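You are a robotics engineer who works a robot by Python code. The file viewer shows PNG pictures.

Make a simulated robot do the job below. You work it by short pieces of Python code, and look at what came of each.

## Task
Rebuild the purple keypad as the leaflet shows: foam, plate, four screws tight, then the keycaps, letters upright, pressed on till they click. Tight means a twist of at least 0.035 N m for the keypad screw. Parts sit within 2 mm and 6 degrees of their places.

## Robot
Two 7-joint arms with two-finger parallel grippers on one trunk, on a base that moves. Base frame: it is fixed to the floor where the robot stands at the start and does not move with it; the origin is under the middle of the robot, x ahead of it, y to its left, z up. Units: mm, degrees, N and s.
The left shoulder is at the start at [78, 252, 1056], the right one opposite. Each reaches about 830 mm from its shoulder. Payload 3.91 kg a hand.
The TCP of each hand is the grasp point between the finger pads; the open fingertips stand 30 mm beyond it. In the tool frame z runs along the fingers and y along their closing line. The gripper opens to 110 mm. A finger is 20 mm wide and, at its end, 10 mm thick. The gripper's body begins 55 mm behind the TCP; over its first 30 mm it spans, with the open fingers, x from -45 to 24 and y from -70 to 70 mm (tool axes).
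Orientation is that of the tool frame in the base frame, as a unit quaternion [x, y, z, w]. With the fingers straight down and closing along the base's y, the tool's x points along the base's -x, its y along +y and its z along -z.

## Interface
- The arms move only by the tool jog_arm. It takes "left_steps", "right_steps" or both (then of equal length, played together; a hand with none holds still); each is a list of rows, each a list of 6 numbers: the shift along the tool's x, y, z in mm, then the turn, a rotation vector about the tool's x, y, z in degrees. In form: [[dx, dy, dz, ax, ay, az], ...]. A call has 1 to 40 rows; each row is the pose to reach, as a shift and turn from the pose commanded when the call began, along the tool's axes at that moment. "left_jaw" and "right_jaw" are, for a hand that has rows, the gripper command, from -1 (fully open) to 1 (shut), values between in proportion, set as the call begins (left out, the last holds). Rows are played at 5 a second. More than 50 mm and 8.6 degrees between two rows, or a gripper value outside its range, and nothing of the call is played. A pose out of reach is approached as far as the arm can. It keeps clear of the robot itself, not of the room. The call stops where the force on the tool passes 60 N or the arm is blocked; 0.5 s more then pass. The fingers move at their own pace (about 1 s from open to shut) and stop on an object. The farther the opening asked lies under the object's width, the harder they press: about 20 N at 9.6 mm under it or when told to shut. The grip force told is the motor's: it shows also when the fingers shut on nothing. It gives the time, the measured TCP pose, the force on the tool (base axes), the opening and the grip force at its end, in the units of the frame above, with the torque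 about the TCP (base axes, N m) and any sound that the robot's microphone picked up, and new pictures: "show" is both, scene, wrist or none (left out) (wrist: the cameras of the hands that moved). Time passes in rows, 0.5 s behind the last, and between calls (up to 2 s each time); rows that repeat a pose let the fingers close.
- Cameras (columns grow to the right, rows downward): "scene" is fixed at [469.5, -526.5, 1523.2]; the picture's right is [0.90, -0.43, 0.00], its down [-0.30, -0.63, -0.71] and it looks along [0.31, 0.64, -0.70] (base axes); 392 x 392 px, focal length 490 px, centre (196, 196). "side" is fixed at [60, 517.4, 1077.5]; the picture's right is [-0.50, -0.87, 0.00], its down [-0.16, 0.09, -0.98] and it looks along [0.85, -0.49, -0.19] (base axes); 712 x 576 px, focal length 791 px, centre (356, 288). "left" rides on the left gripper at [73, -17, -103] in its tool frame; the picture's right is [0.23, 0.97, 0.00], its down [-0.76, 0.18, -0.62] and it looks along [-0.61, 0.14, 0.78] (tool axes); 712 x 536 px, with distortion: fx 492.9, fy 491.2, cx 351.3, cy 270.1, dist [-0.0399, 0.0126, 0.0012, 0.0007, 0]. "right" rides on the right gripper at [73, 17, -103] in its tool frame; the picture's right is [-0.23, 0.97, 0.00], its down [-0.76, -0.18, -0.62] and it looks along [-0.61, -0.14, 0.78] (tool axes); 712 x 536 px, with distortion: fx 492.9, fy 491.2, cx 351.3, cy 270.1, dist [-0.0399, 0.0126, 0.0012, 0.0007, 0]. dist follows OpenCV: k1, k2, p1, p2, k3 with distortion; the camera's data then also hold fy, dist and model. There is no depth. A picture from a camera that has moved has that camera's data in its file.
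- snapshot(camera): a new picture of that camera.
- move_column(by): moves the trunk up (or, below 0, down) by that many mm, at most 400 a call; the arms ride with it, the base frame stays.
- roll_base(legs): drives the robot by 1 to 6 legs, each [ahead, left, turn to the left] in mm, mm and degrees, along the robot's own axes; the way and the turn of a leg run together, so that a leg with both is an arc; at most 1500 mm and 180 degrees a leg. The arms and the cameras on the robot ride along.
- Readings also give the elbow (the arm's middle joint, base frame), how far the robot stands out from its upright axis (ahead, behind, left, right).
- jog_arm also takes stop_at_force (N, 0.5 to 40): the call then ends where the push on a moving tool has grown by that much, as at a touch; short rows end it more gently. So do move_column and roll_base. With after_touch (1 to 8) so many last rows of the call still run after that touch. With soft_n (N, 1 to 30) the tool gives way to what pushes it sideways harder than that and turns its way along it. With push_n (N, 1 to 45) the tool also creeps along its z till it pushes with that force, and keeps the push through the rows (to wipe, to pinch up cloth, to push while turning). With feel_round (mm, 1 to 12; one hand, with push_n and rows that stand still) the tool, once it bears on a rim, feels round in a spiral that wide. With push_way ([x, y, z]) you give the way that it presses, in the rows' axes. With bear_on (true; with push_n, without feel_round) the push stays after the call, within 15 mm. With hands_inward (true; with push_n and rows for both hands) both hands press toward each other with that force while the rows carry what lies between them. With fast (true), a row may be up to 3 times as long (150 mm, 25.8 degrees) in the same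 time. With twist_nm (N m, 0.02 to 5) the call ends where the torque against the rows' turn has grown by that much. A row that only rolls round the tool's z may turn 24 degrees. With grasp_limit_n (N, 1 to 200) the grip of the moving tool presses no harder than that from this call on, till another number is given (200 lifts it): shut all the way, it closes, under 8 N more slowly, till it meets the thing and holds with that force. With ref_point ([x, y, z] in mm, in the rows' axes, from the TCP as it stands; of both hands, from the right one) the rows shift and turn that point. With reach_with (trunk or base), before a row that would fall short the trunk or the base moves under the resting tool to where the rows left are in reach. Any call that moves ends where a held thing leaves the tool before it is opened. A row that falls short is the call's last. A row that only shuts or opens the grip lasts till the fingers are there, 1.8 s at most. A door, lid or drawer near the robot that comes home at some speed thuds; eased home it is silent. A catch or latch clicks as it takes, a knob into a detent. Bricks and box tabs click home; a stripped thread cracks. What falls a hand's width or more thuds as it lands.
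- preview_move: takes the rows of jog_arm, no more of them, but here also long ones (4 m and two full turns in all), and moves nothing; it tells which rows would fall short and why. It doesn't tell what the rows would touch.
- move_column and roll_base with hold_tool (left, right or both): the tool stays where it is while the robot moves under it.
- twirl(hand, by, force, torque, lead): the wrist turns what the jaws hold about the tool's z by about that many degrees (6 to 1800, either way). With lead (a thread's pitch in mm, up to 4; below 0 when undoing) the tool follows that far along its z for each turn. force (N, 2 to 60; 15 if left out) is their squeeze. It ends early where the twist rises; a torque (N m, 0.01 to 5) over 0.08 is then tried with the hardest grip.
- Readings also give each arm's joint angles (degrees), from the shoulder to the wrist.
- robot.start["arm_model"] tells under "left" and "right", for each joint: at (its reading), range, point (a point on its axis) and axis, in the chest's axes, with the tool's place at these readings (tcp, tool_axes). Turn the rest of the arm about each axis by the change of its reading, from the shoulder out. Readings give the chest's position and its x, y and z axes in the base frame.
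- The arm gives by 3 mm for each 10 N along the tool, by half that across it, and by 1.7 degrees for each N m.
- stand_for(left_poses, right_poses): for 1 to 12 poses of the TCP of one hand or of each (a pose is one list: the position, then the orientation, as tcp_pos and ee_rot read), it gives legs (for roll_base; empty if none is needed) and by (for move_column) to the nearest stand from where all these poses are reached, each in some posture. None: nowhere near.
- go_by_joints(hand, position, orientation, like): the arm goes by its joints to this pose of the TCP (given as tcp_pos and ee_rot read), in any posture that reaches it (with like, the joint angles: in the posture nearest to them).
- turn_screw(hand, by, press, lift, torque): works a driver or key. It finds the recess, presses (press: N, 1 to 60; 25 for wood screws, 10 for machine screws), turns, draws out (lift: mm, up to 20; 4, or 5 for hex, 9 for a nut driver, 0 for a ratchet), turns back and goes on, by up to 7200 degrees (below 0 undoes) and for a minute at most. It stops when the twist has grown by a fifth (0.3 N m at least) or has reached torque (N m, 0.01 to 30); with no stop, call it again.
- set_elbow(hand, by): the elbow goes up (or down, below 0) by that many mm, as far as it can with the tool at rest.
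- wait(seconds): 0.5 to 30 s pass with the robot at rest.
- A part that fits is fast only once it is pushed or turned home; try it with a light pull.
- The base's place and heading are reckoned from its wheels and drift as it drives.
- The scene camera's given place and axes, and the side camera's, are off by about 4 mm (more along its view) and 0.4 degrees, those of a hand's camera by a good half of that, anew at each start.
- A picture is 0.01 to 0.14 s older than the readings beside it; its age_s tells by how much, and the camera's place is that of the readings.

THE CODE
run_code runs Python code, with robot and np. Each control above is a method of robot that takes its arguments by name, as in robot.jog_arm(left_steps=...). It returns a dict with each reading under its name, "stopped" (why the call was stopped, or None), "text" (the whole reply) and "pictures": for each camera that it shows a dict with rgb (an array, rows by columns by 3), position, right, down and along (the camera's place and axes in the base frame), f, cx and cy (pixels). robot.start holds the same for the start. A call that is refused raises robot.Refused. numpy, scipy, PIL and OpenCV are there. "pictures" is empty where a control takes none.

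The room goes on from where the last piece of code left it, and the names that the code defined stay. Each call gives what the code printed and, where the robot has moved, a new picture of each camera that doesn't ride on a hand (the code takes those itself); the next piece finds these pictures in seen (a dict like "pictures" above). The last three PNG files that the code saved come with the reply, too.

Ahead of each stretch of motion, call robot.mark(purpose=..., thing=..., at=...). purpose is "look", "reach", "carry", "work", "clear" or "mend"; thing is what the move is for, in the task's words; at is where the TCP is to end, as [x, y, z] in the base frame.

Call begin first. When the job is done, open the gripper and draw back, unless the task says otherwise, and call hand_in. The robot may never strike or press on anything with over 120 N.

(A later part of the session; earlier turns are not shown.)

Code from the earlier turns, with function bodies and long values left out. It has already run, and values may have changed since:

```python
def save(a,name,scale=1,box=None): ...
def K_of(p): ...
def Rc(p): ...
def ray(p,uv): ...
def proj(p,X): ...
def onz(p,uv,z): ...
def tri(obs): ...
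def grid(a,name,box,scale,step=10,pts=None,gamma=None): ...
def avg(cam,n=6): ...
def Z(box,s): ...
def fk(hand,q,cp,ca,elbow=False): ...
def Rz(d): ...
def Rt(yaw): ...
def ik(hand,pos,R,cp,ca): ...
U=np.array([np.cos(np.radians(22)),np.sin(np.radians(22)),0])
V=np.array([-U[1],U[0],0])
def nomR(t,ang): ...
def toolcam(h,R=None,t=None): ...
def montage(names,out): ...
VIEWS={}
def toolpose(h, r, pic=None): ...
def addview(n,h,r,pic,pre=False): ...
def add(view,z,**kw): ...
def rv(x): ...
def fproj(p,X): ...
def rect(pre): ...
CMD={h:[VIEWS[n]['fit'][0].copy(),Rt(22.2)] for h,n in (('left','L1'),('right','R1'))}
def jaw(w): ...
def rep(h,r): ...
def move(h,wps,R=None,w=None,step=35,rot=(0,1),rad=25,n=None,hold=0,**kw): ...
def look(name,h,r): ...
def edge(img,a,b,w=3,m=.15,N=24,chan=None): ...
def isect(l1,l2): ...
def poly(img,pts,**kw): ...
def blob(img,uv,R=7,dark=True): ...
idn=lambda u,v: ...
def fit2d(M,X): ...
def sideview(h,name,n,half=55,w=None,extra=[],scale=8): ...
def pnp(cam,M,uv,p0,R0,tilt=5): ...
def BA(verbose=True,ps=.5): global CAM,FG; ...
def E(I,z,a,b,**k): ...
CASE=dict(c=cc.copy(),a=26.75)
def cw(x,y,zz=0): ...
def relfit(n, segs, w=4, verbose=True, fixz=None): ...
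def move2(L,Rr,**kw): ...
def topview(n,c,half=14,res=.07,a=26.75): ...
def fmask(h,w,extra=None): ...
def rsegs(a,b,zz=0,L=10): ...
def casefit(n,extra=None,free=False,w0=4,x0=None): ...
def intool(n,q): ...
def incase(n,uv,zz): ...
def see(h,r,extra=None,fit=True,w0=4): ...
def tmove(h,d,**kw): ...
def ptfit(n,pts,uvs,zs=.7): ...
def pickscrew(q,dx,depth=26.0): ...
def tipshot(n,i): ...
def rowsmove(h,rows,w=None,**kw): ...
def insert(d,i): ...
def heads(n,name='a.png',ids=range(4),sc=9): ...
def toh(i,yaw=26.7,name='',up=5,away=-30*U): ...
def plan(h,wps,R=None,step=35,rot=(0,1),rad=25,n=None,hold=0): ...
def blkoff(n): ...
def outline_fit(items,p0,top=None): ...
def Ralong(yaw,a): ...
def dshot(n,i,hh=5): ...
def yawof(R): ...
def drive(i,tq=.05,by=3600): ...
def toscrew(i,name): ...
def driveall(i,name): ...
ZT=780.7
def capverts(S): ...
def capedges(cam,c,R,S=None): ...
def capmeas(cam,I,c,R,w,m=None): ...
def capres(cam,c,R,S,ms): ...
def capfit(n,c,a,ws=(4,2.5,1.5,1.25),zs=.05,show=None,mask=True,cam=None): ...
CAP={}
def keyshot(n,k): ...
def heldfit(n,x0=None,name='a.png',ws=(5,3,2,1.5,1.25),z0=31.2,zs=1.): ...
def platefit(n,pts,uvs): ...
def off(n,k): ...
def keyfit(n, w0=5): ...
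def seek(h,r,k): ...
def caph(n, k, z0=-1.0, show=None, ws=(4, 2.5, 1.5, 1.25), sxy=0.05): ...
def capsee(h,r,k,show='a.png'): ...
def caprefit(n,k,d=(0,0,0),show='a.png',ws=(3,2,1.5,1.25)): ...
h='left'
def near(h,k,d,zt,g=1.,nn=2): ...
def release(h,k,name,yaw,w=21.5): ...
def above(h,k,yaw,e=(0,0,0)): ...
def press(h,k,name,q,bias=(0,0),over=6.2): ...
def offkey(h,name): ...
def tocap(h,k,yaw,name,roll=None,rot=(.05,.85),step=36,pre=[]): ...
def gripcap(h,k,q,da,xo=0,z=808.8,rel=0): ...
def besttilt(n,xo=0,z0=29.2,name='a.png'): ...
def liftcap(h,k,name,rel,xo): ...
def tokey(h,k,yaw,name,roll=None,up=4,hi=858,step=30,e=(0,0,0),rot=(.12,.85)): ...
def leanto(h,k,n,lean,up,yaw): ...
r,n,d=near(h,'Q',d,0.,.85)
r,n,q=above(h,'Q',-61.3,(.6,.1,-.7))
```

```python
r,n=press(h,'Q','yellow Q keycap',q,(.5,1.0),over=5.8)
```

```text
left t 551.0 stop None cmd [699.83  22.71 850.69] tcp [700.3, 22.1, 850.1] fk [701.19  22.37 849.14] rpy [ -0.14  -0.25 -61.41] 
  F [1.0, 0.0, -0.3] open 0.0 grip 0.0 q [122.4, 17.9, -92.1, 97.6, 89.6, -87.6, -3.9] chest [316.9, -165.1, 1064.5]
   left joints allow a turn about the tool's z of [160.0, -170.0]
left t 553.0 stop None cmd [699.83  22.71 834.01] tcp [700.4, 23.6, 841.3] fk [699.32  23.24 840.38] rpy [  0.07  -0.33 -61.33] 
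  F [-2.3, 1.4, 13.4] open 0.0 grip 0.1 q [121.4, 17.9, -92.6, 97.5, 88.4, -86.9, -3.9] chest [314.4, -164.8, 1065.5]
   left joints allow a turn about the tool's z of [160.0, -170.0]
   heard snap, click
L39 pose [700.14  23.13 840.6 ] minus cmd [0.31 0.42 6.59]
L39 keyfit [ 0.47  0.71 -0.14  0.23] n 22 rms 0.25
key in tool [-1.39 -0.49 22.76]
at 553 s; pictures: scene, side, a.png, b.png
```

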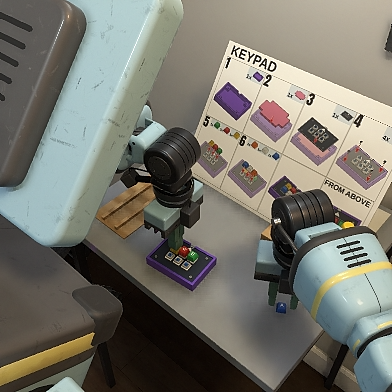

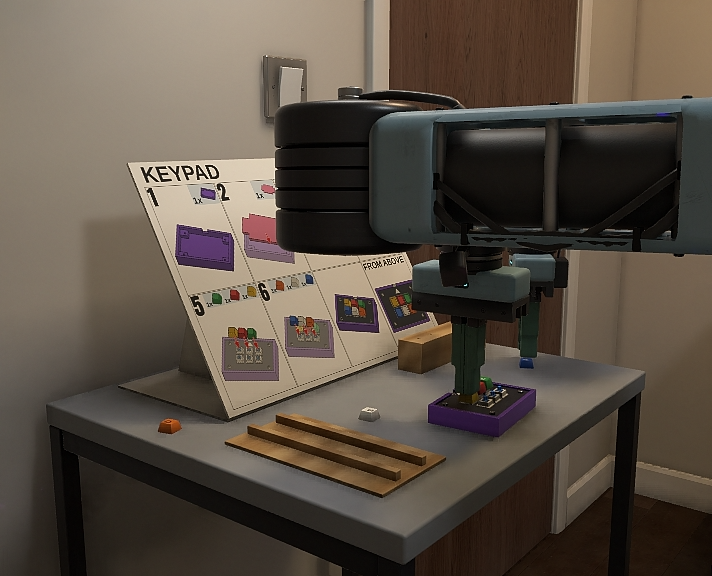

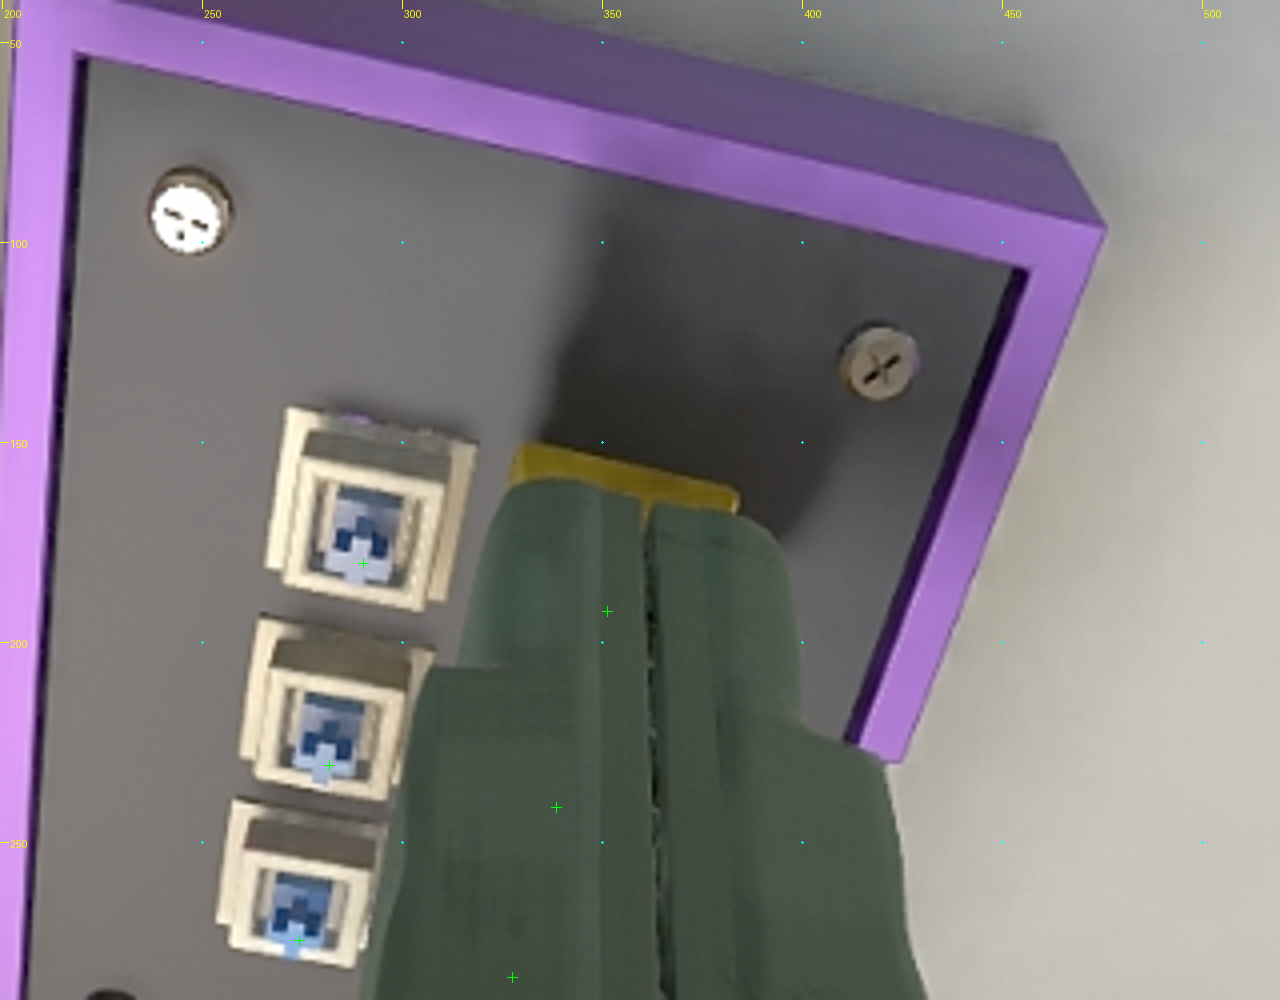

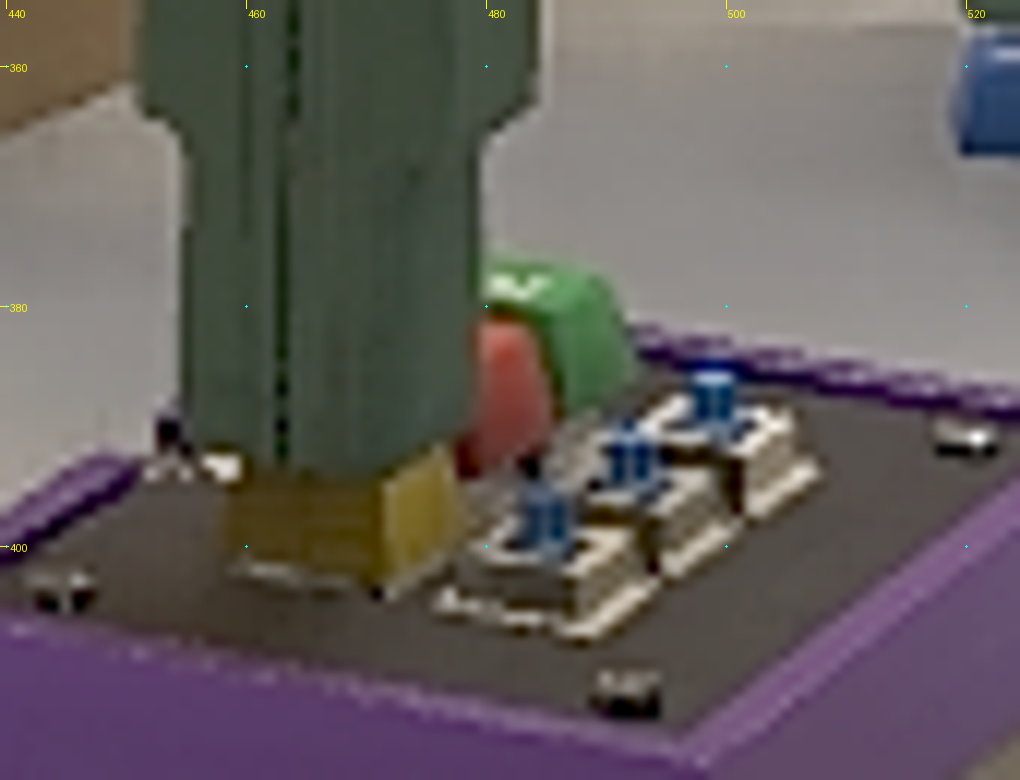

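```python
for uv in [(230,418),(118,385),(169,431),(226,442),(280,416)]:
    P=onz(CAM['side'],uv,ZT);print(uv,P,'u',round(P@U,1),'v',round(P@V,1))
print(CAP['D'][0]@U,CAP['D'][0]@V)
rows,_,_=plan(h,[CAP['D'][0]+[0,0,84],CAP['D'][0]+[0,0,29]],Rt(33.1));print(robot.preview_move(left_steps=rows)['text'][:300])
sd=avg('side');grid(sd['rgb'],'b.png',(100,330,400,480),4,step=50,gamma=.7)
```

```text
(230, 418) [822.89 239.17 780.7 ] u 852.6 v -86.5
(118, 385) [996.23 316.43 780.7 ] u 1042.2 v -79.8
(169, 431) [817.27 305.97 780.7 ] u 872.4 v -22.5
(226, 442) [761.18 265.96 780.7 ] u 805.4 v -38.6
(280, 416) [802.67 190.73 780.7 ] u 815.7 v -123.8
876.9894786716721 -27.157931939340184
every row is in reach
at 553 s; pictures: scene, side, b.png
```

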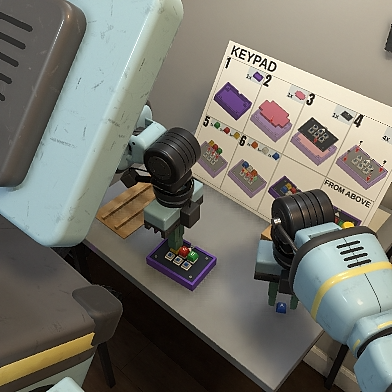

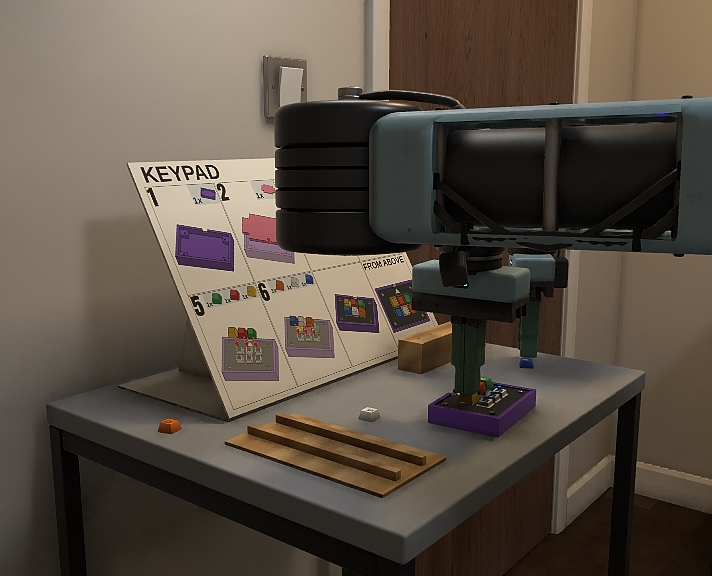

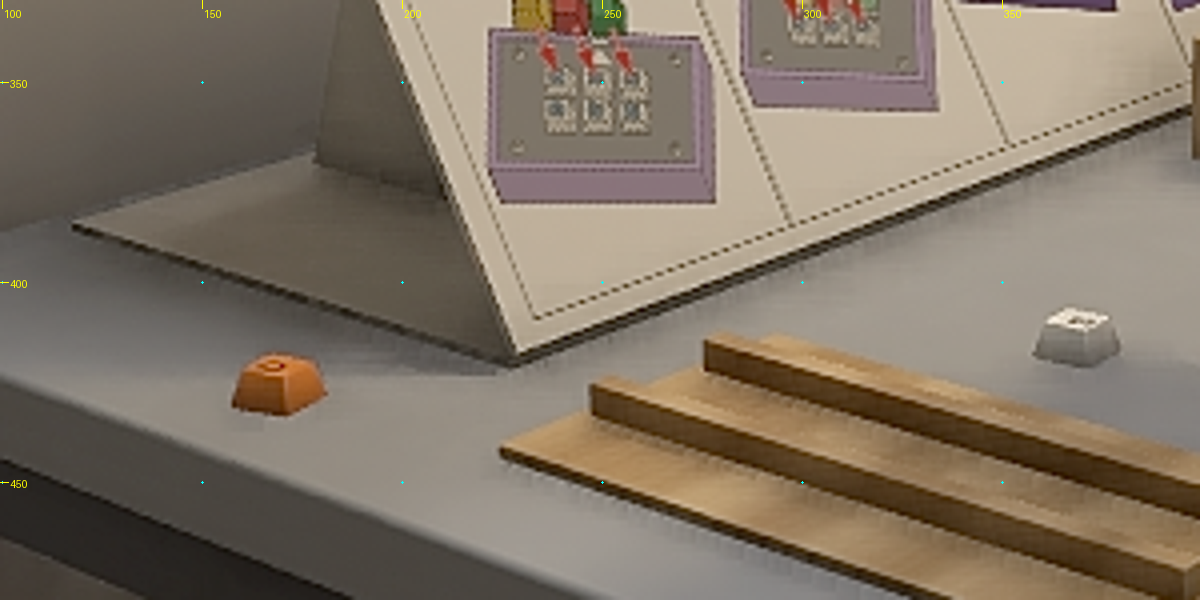

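```python
sc=avg('scene');p,R=toolpose(h,r)
body=[p+R@np.array([x,y,z]) for x in(-26,26) for y in(-70,70) for z in(-55,-85,-115)]
grid(sd['rgb'],'b.png',(380,200,580,400),5,step=50,gamma=.6,pts=proj(CAM['side'],body))
def LF(hh,v=-85,u0=850,sl=30): return U*(u0+hh*np.tan(np.radians(sl)))+V*v+np.array([0,0,ZT+hh])
L=[LF(hh) for hh in(0,50,100,150,200,250,300)]
grid(sd['rgb'],'a.png',(100,140,300,440),4,step=50,gamma=.7,pts=proj(CAM['side'],L))
grid(sc['rgb'],'c.png',(150,20,280,200),6,step=50,gamma=.8,pts=proj(CAM['scene'],L))
```

```text
at 553 s; pictures: b.png, a.png, c.png
```

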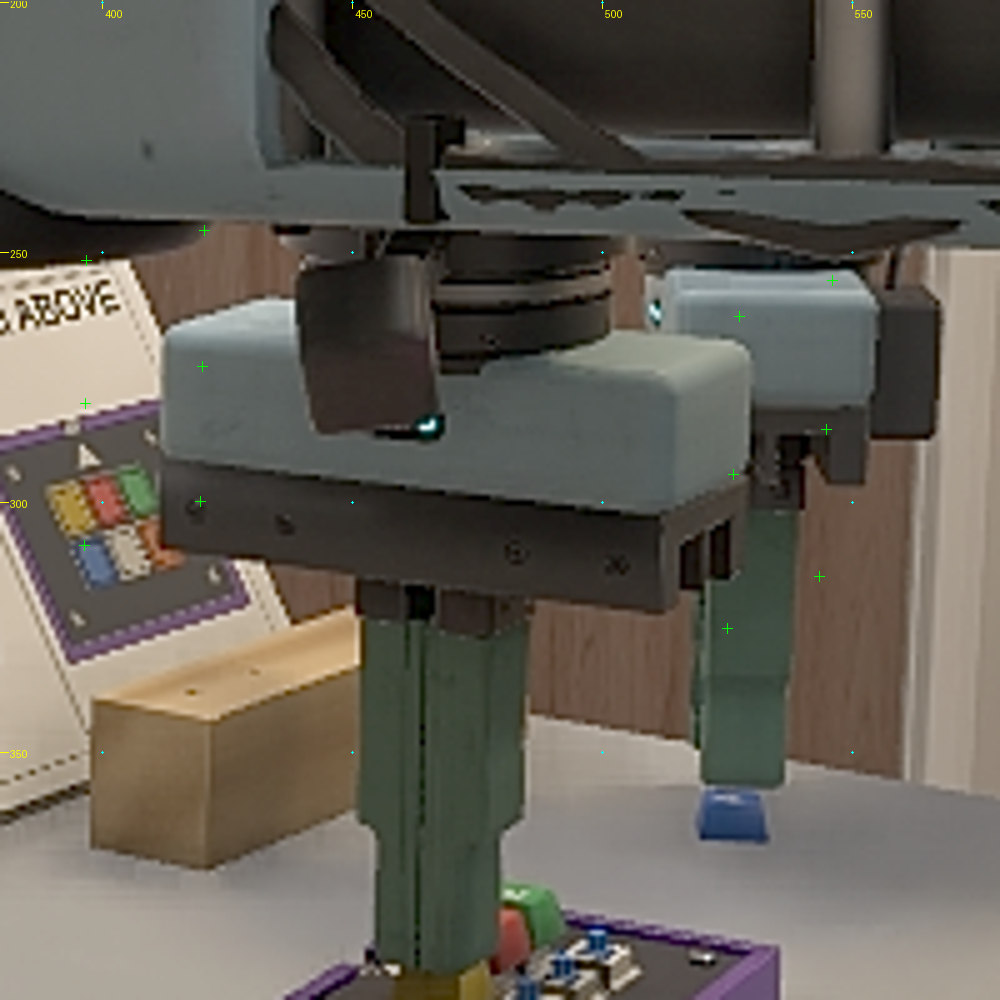

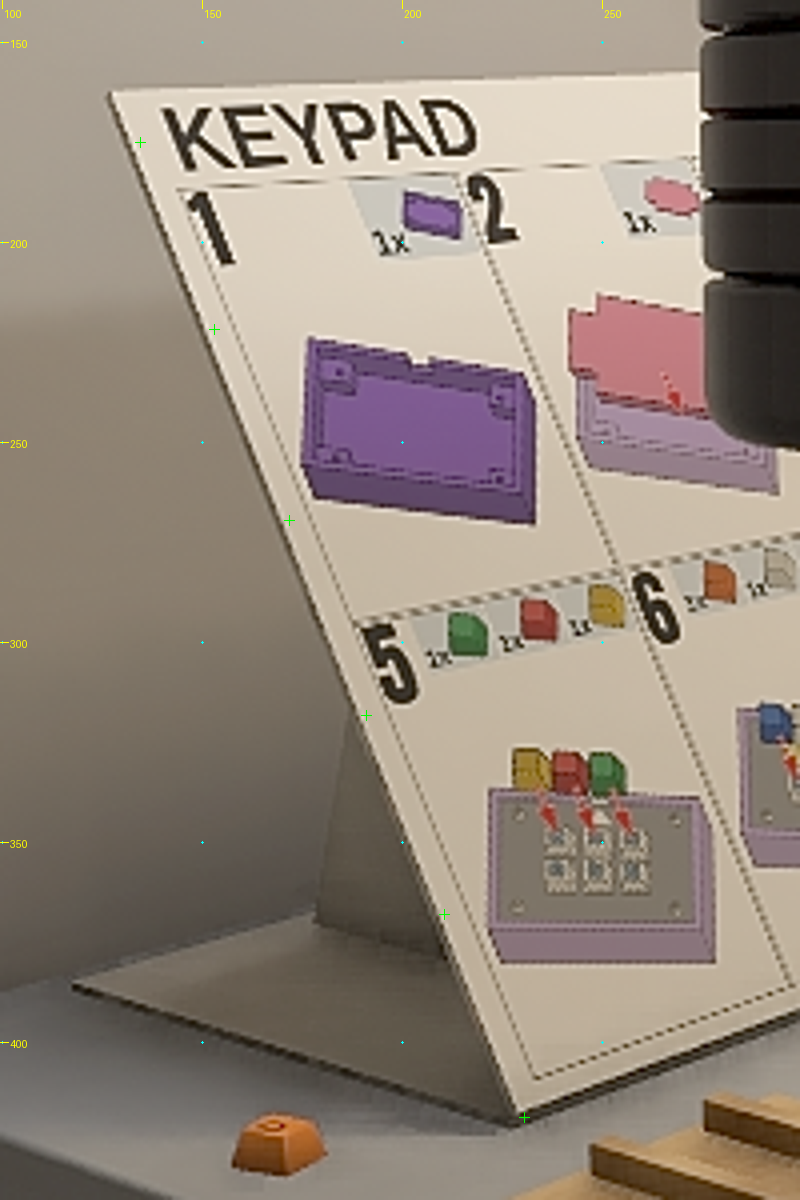

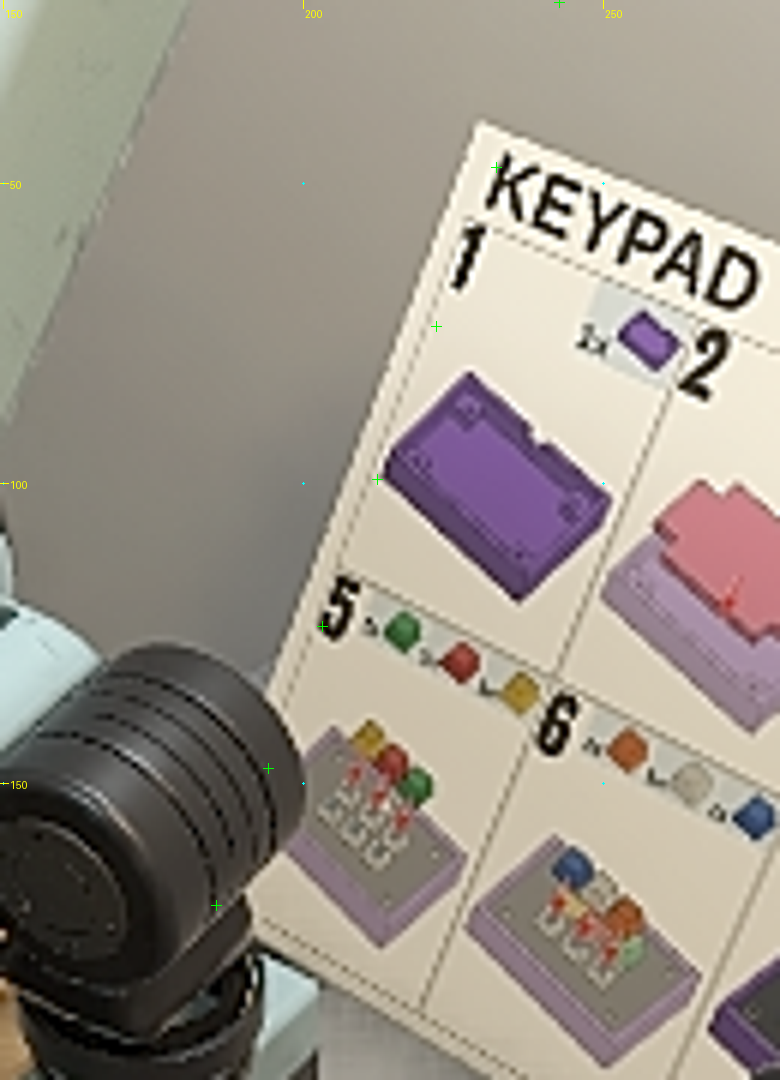

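```python
P,e=tri([(CAM['side'],(127.3,162)),(CAM['scene'],(229,39.5))]);print('leaflet corner u,v,h',P@U,P@V,P[2]-ZT,e)
for uv in [(100,424),(200,466)]:
    P2=onz(CAM['side'],uv,ZT);print('table edge',P2@U,P2@V)
assert P@V<-72
r=offkey(h,'yellow Q keycap');grid(avg('side')['rgb'],'b.png',(440,355,525,420),12,step=20,gamma=.6)
g=CAP['D'][0]+Rz(33.1)@[0,16,0]
robot.mark(purpose='reach',thing='orange D keycap',at=list(g+[0,0,29.2]))
r=move(h,[g-U*60+[0,0,95],g+[0,0,88],g+[0,0,50]],Rt(33.1)@rv([-.15,0,0]),w=58,step=36,rad=24,rot=(.03,.8),hold=1)
n=see(h,r,fit=False);q,da=caprefit(n,'D',ws=(4,3,2,1.5,1.25))
```

```text
leaflet corner u,v,h 993.5924361625 -75.75916056393785 264.63327854548606 [0.2, 0.2]
table edge 944.1400442787233 9.585203187763511
table edge 780.5690461928139 14.78847492724333
left t 553.9 stop None cmd [699.83  22.71 858.01] tcp [700.7, 22.8, 857.1] fk [699.64  24.1  856.67] rpy [ -0.16  -0.27 -61.34] 
  F [0.5, 0.1, 0.3] open 0.0 grip 0.0 q [123.5, 18.1, -92.2, 98.0, 90.6, -87.7, -3.7] chest [316.5, -163.9, 1064.6]
   left joints allow a turn about the tool's z of [160.0, -170.0]
left t 557.5 stop None cmd [814.57 316.75 830.7 ] tcp [812.9, 317.5, 829.8] fk [812.86 319.13 828.89] rpy [-0.1   0.01 33.11] 
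  F [0.3, -1.2, 0.1] open 57.6 grip 0.0 q [119.8, 18.3, -90.8, 36.7, 89.8, -86.7, 29.3] chest [316.4, -163.9, 1064.1]
   left joints allow a turn about the tool's z of [200.0, -140.0]
L40 pose [812.9  318.56 829.48] minus cmd [-1.66  1.81 -1.22]
L40 cap [823.18 303.23 780.69] 36.3 n 12 rms 0.46
cap in tool [ -0.24 -18.37  48.82] dyaw 3.177455346643576
at 558 s; pictures: scene, side, b.png, a.png
```

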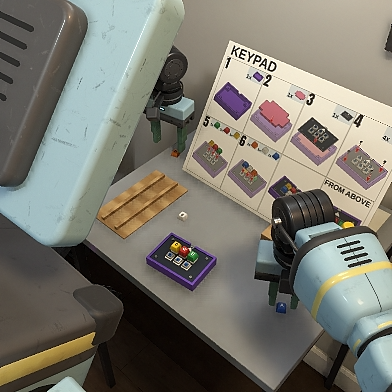

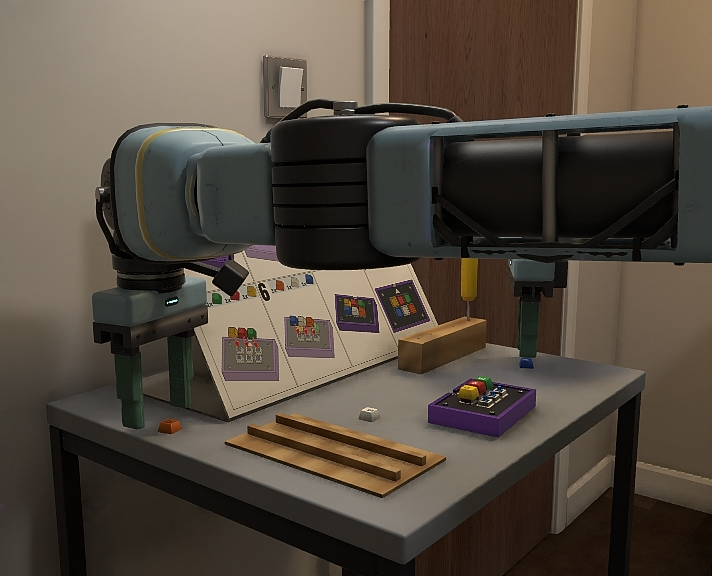

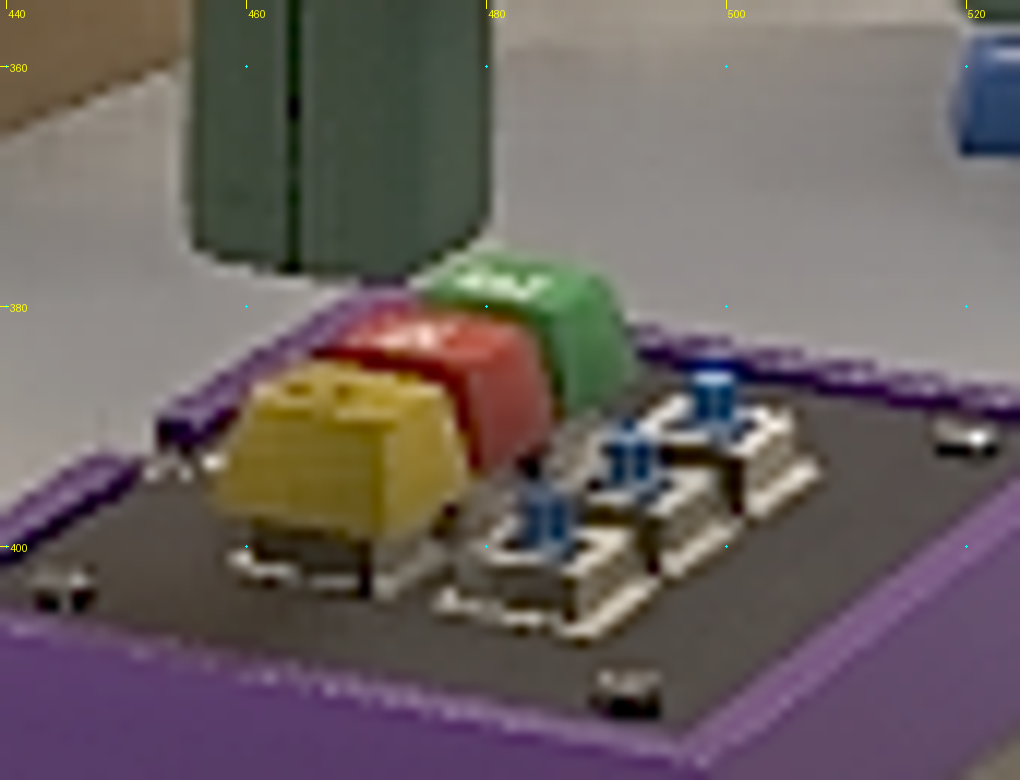

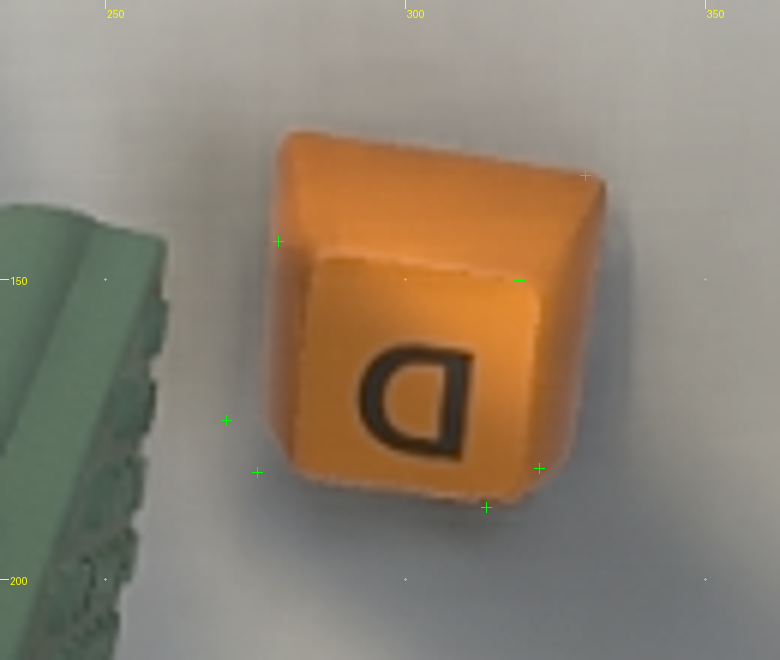

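```python
q,da=caprefit(n,'D',(0,1.8,0),ws=(3,2,1.5,1.25),show='c.png')
assert abs(da)<5 and -18<q[1]<-15
D_=CMD[h][0][2]-812.5
r=rowsmove(h,[[q[0]+.6,-2.5,s,0,0,-da] for s in (D_*.35,D_*.75,D_)],stop_at_force=6)
assert not r['stopped']
r=rowsmove(h,[[0,0,0]],w=20.5,grasp_limit_n=6)
n=see(h,r,fit=False);VIEWS[n]['rel']=0;zz_=VIEWS[n]['p'][2]-779.8
c,x=heldfit(n,x0=np.array([-1,-1,0,0,0,0.]),ws=(4,3,2,1.5),z0=zz_,zs=.05);sideview(h,'b.png',n,half=35,scale=10);
```

```text
L40 cap [822.23 304.45 780.69] 38.3 n 12 rms 0.38
cap in tool [ -0.11 -16.83  48.83] dyaw 5.2201631484600455
Traceback (most recent call last):
  File "code124", line 2, in <module>
    assert abs(da)<5 and -18<q[1]<-15
           ^^^^^^^^^^^^^^^^^^^^^^^^^^
AssertionError
at 558 s; pictures: c.png
```

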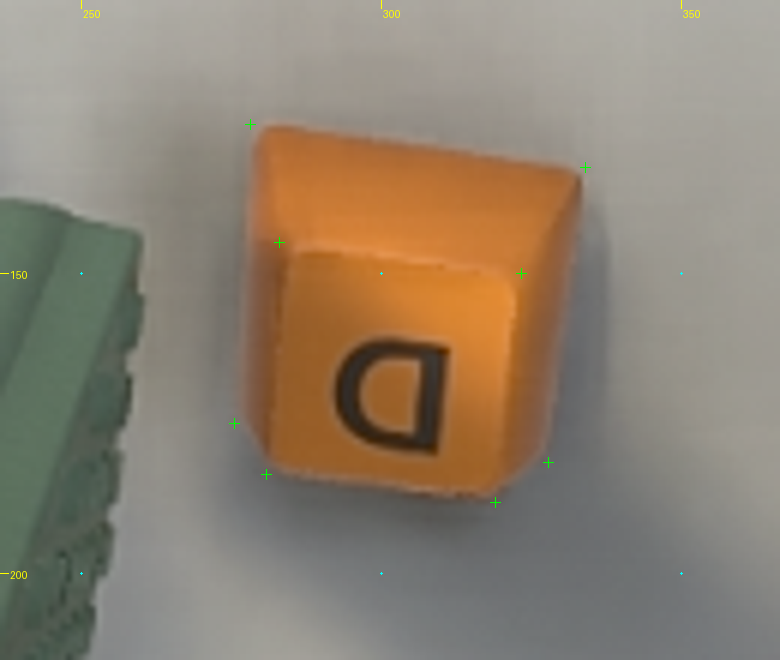

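```python
D_=CMD[h][0][2]-812.8
r=rowsmove(h,[[q[0]+.6,-2.5,s,0,0,-da] for s in (D_*.35,D_*.75,D_)],stop_at_force=6)
assert not r['stopped']
r=rowsmove(h,[[0,0,0]],w=20.8,grasp_limit_n=6)
n=see(h,r,fit=False);VIEWS[n]['rel']=0;zz_=VIEWS[n]['p'][2]-779.8
c,x=heldfit(n,x0=np.array([-1,-1,0,0,0,0.]),ws=(4,3,2,1.5),z0=zz_,zs=.05);sideview(h,'b.png',n,half=35,scale=10);
```

```text
left t 558.6 stop None cmd [815.5  314.43 812.79] tcp [814.6, 313.7, 812.8] fk [814.66 313.57 812.78] rpy [-0.02 -0.   38.51] 
  F [-0.2, 0.3, 0.5] open 57.6 grip 0.1 q [118.1, 17.2, -90.5, 35.3, 89.0, -85.3, 34.4] chest [316.1, -165.5, 1065.7]
   left joints allow a turn about the tool's z of [200.0, -130.0]
left t 561.2 stop None cmd [815.5  314.43 812.79] tcp [814.7, 313.9, 813.1] fk [814.84 313.63 813.28] rpy [-0.08 -0.02 38.5 ] 
  F [-0.4, -0.6, -0.8] open 21.8 grip 0.1 q [118.1, 17.2, -90.4, 35.3, 88.9, -85.3, 34.4] chest [316.0, -165.5, 1065.8]
   left_mean force [-0.14, 0.0, 0.1]
   right_mean force [-0.06, -0.07, 0.03]
   left joints allow a turn about the tool's z of [200.0, -130.0]
L41 pose [815.1  314.1  812.79] minus cmd [-0.39 -0.33 -0.  ]
L41 held [ 0.28  0.15 32.99] tilt [-3.87  1.86 -3.57] n 11 rms 0.52
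at 561 s; pictures: scene, side, a.png, b.png
```

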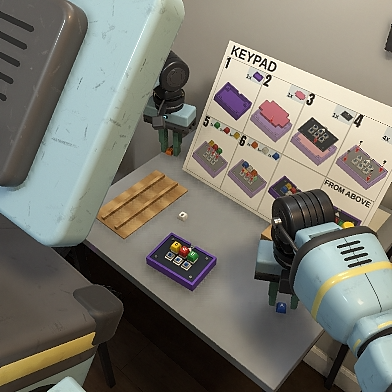

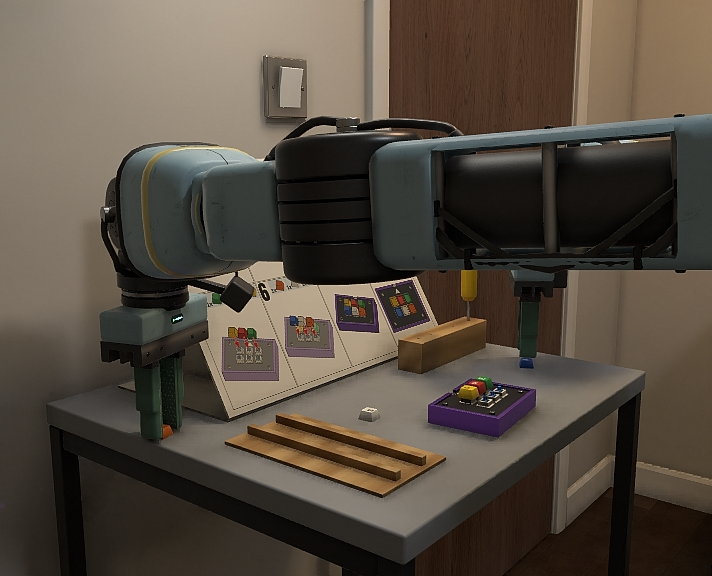

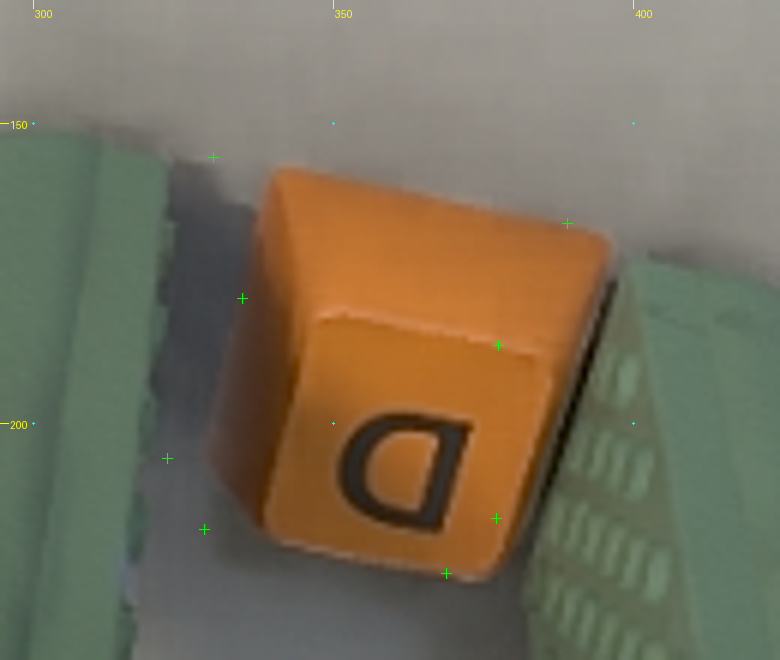

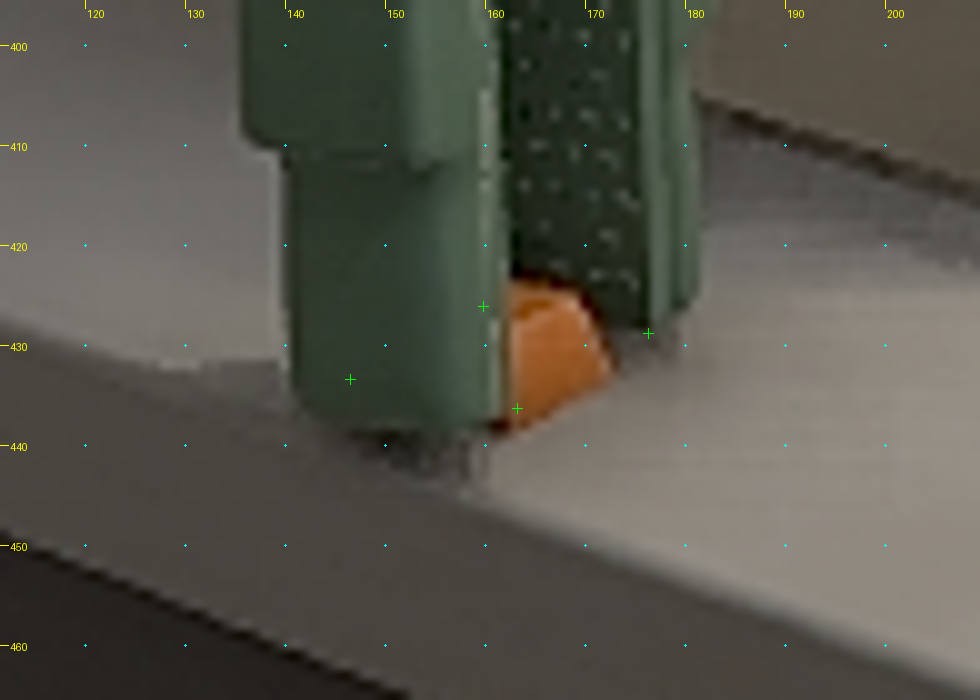

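```python
v=VIEWS[n];c0=v['p']+v['R']@[-.5,2.2,0];c0[2]=779.9
c,a,_=capfit(n,c0,38.5,ws=(3,2,1.5,1.25),show='c.png');q=v['R'].T@(c-v['p']);print(q,a)
xy=[q[0]+1.5,min(q[1],1.2)]
r=rowsmove(h,[[*xy,s] for s in (1,3,4.7,6.2,6.2,6.2)]);print(r['left_torque'])
if r['left_mean force'][2]<5.8: r=rowsmove(h,[[0,0,(7-r['left_mean force'][2])/2.2]]*3)
r=rowsmove(h,[[0,0,0]],w=0,grasp_limit_n=6);print(r['left_torque'])
n=see(h,r,fit=False);VIEWS[n]['rel']=0;c,x=besttilt(n,-1.5,z0=29.9);sideview(h,'b.png',n,half=35,scale=10);
```

```text
L41 cap [813.41 316.08 779.9 ] 39.6 n 10 rms 0.3
[ 0.1   2.65 32.89] 39.607371877028
left t 562.5 stop None cmd [813.49 314.39 806.6 ] tcp [812.2, 314.3, 809.8] fk [812.51 314.09 810.76] rpy [ 0.03 -0.26 38.49] 
  F [1.4, 1.9, 7.6] open 21.6 grip 0.3 q [117.8, 18.0, -90.3, 36.8, 88.5, -85.0, 35.2] chest [315.6, -165.7, 1065.8]
   left_mean force [0.89, 1.96, 7.18]
   right_mean force [-0.25, -0.1, -0.33]
   left joints allow a turn about the tool's z of [200.0, -130.0]
[0.02, 0.04, -0.02]
left t 563.5 stop None cmd [813.49 314.39 806.6 ] tcp [813.3, 314.2, 809.6] fk [812.56 314.67 810.42] rpy [-0.   -0.37 38.44] 
  F [-0.1, 1.7, 6.9] open 17.5 grip 6.2 q [117.8, 18.3, -90.3, 37.6, 88.4, -84.9, 35.6] chest [315.9, -164.1, 1065.4]
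   left_mean force [-0.18, 0.67, 7.26]
   right_mean force [-0.11, -0.05, -0.16]
   left joints allow a turn about the tool's z of [200.0, -130.0]
[0.0, 0.04, 0.0]
L42 pose [812.8  314.29 810.33] minus cmd [-0.69 -0.1   3.74]
L42 held [-1.29  0.01 29.85] tilt [0.53 2.08 0.21] n 7 rms 0.04
L42 held [-1.29  0.01 29.85] tilt [0.53 2.08 0.2 ] n 7 rms 0.04
L42 held [-1.35  0.7  29.87] tilt [10.57  1.49  3.7 ] n 7 rms 0.2
L42 held [-1.29  0.01 29.85] tilt [0.53 2.08 0.21] n 7 rms 0.04
at 564 s; pictures: scene, side, c.png, a.png, b.png
```

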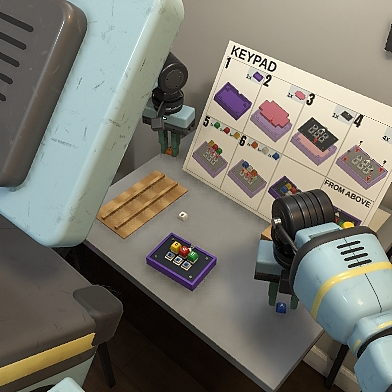

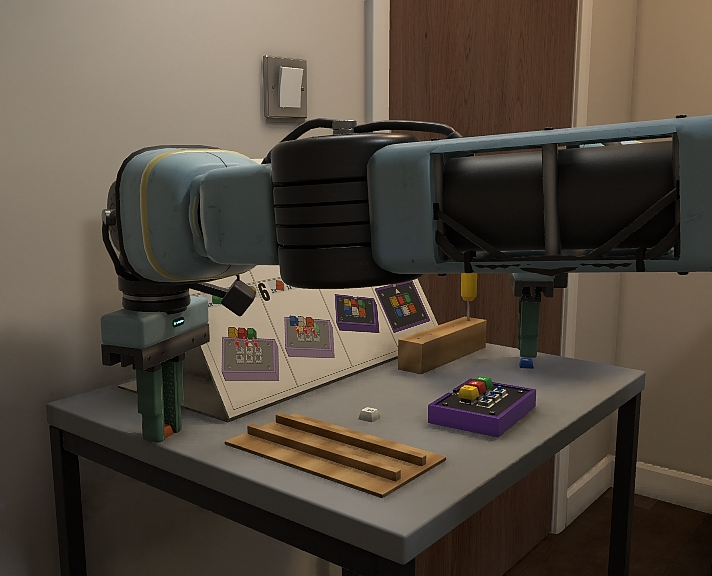

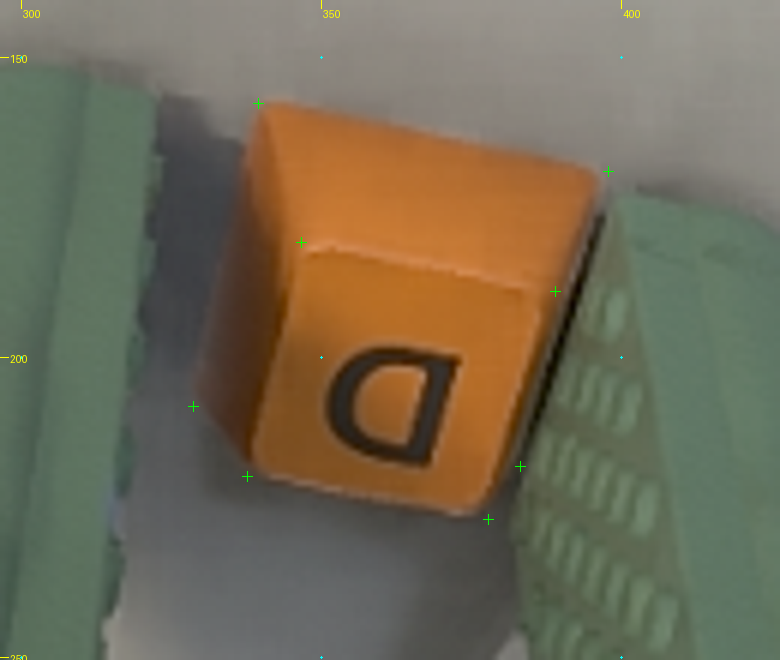

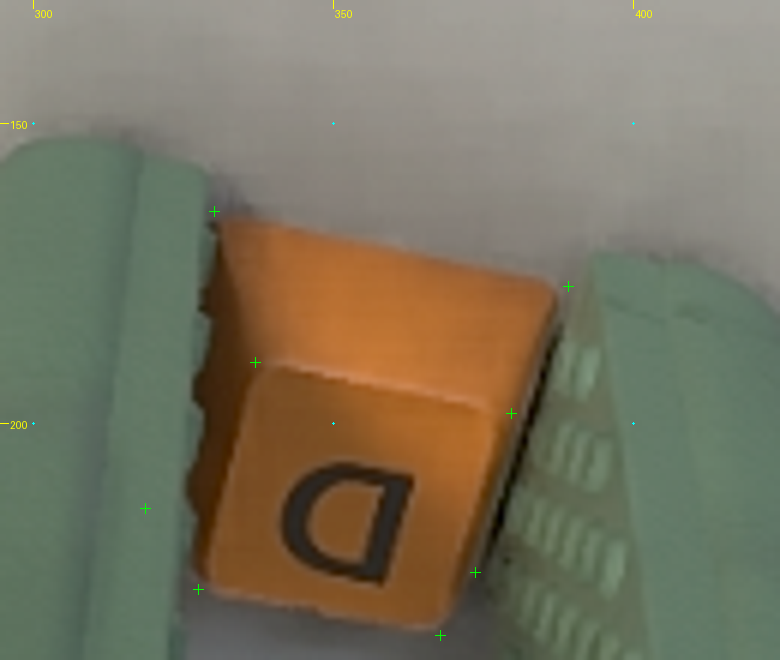

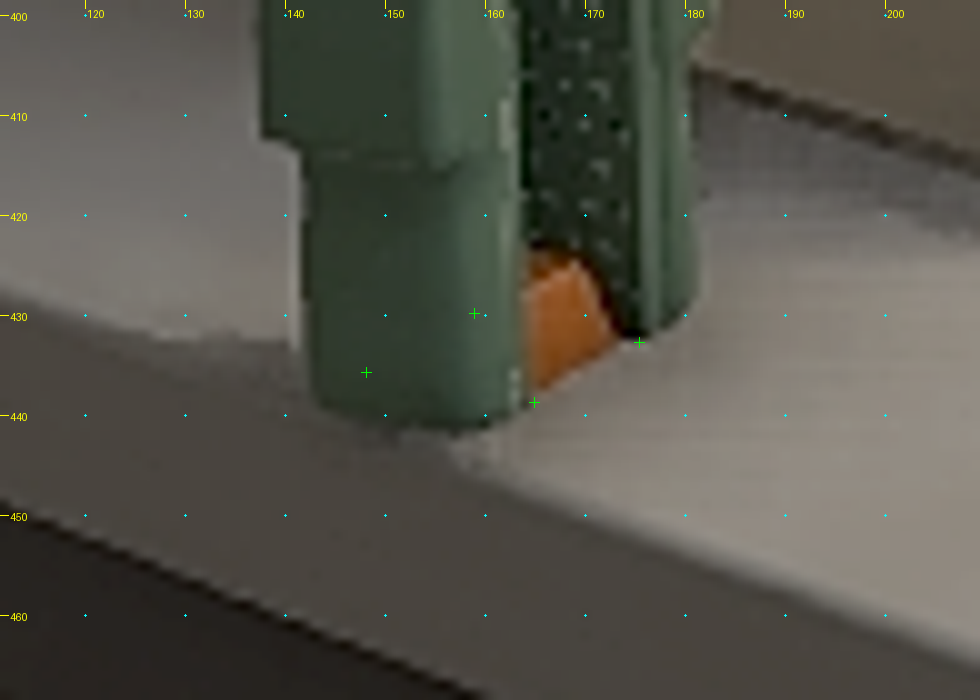

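```python
def settle(h,rel,x,T=(1.,1.,1.),z0=29.9):
    for t in T:
        r=robot.wait(seconds=t);print('t',r['time_s'],'open',r[h+'_opening'],'F',r[h+'_mean force'])
        n=see(h,r,fit=False);VIEWS[n]['rel']=rel;c,x=heldfit(n,x0=x,ws=(4,3,2,1.5,1.25),z0=z0,zs=.3)
        if abs(x[3])>2.5:break
    return r,n,c,x
r,n,c,x=settle(h,0,x,(1.,1.));sideview(h,'b.png',n,half=35,scale=10);
```

```text
t 564.5 open 17.5 F [-0.27, 0.98, 7.11]
L43 pose [812.67 314.59 810.34] minus cmd [-0.83  0.2   3.75]
L43 held [-1.63  0.01 29.85] tilt [0.59 2.1  0.22] n 7 rms 0.04
t 565.5 open 17.5 F [-0.2, 0.87, 7.22]
L44 pose [812.67 314.59 810.34] minus cmd [-0.83  0.2   3.75]
L44 held [-1.63  0.01 29.85] tilt [0.59 2.07 0.2 ] n 7 rms 0.04
at 566 s; pictures: scene, side, a.png, b.png
```

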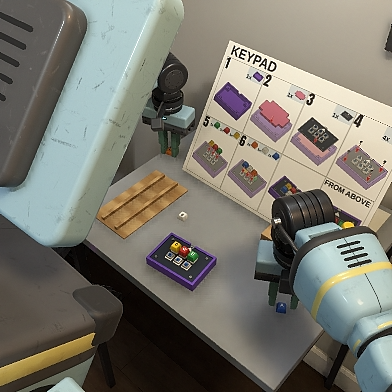

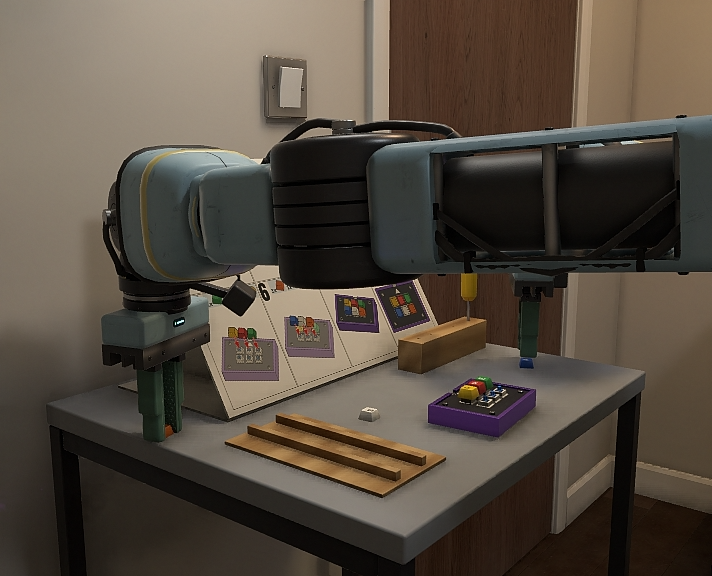

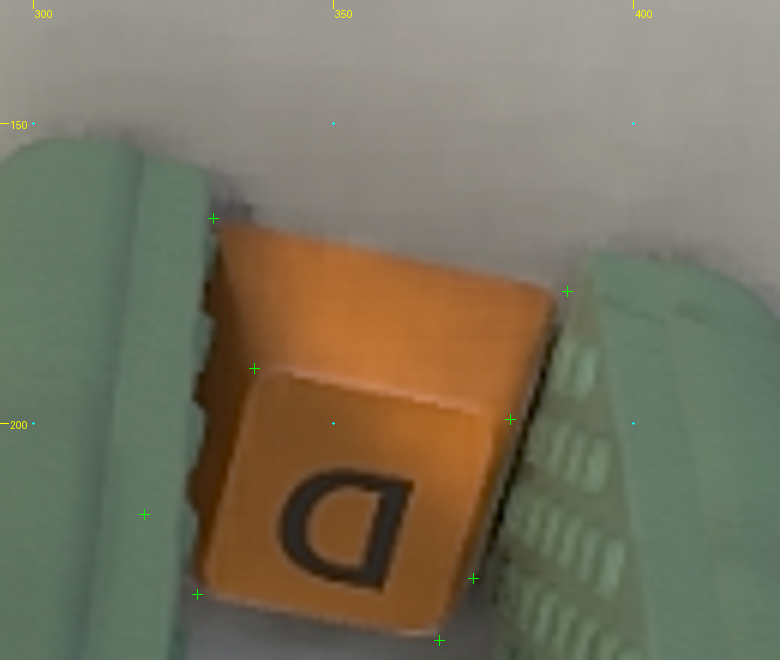

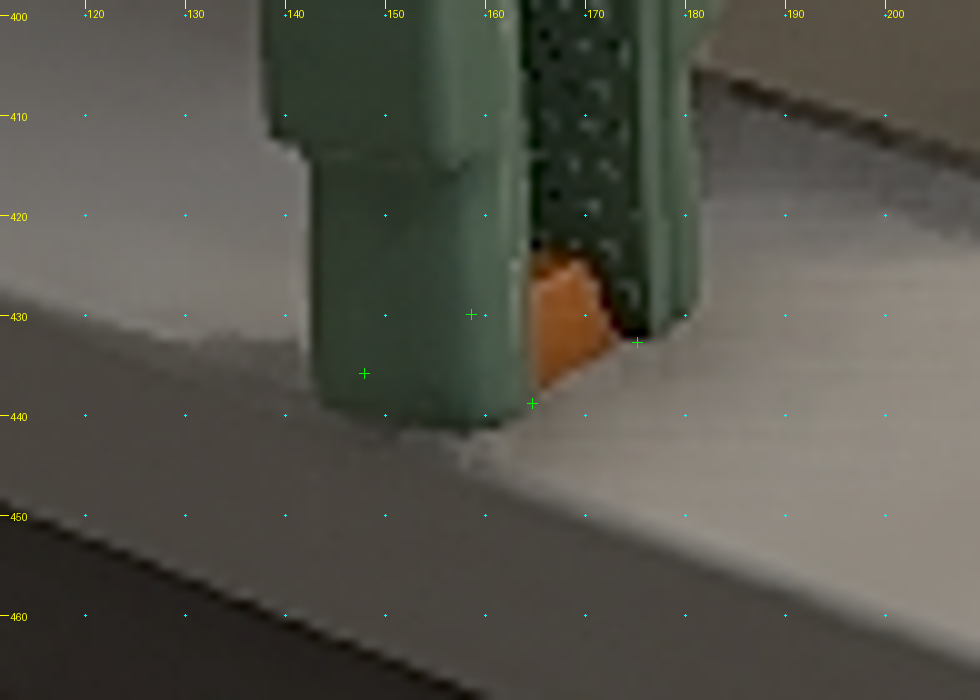

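```python
r=rowsmove(h,[[0,0,1.5],[0,0,4.2],[0,0,4.2],[0,0,4.2]],w=21.5);print(r['left_torque'])
r=rowsmove(h,[[0,0,0]],w=0,grasp_limit_n=10);print(r['left_torque'])
n=see(h,r,fit=False);VIEWS[n]['rel']=0;c,x=besttilt(n,-1.5,z0=29.9);sideview(h,'b.png',n,half=35,scale=10);
```

```text
left t 566.4 stop None cmd [813.48 314.4  802.4 ] tcp [813.2, 313.4, 809.1] fk [812.85 312.44 810.51] rpy [-0.05 -0.12 38.49] 
  F [1.5, -1.5, 13.3] open 21.4 grip 0.0 q [117.7, 17.5, -90.1, 36.0, 88.5, -85.1, 34.9] chest [314.6, -166.0, 1065.6]
   left_mean force [0.71, -1.56, 14.14]
   right_mean force [-0.17, 0.19, -0.43]
   left joints allow a turn about the tool's z of [200.0, -130.0]
[-0.02, 0.12, -0.02]
left t 567.2 stop None cmd [813.48 314.4  802.4 ] tcp [814.3, 312.8, 810.1] fk [812.01 313.21 810.41] rpy [-0.07 -0.24 38.62] 
  F [0.7, -0.3, 13.6] open 16.9 grip 10.0 q [117.7, 17.9, -90.1, 36.7, 88.4, -85.0, 35.2] chest [314.6, -165.9, 1065.5]
   left_mean force [0.43, -0.41, 13.9]
   right_mean force [0.01, 0.09, -0.06]
   left joints allow a turn about the tool's z of [200.0, -130.0]
[-0.01, 0.12, 0.03]
L45 pose [813.15 312.97 810.27] minus cmd [-0.34 -1.43  7.87]
L45 held [-3.15  0.15 29.72] tilt [-13.75   1.44  -0.27] n 7 rms 0.3
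L45 held [-3.3   0.55 29.88] tilt [ 8.74 -5.84  2.83] n 7 rms 0.28
L45 held [-2.94  0.61 29.9 ] tilt [ 8.8  -2.56  2.03] n 7 rms 0.25
L45 held [-3.04  0.31 29.68] tilt [-14.79   2.81   0.4 ] n 7 rms 0.31
at 567 s; pictures: scene, side, a.png, b.png
```

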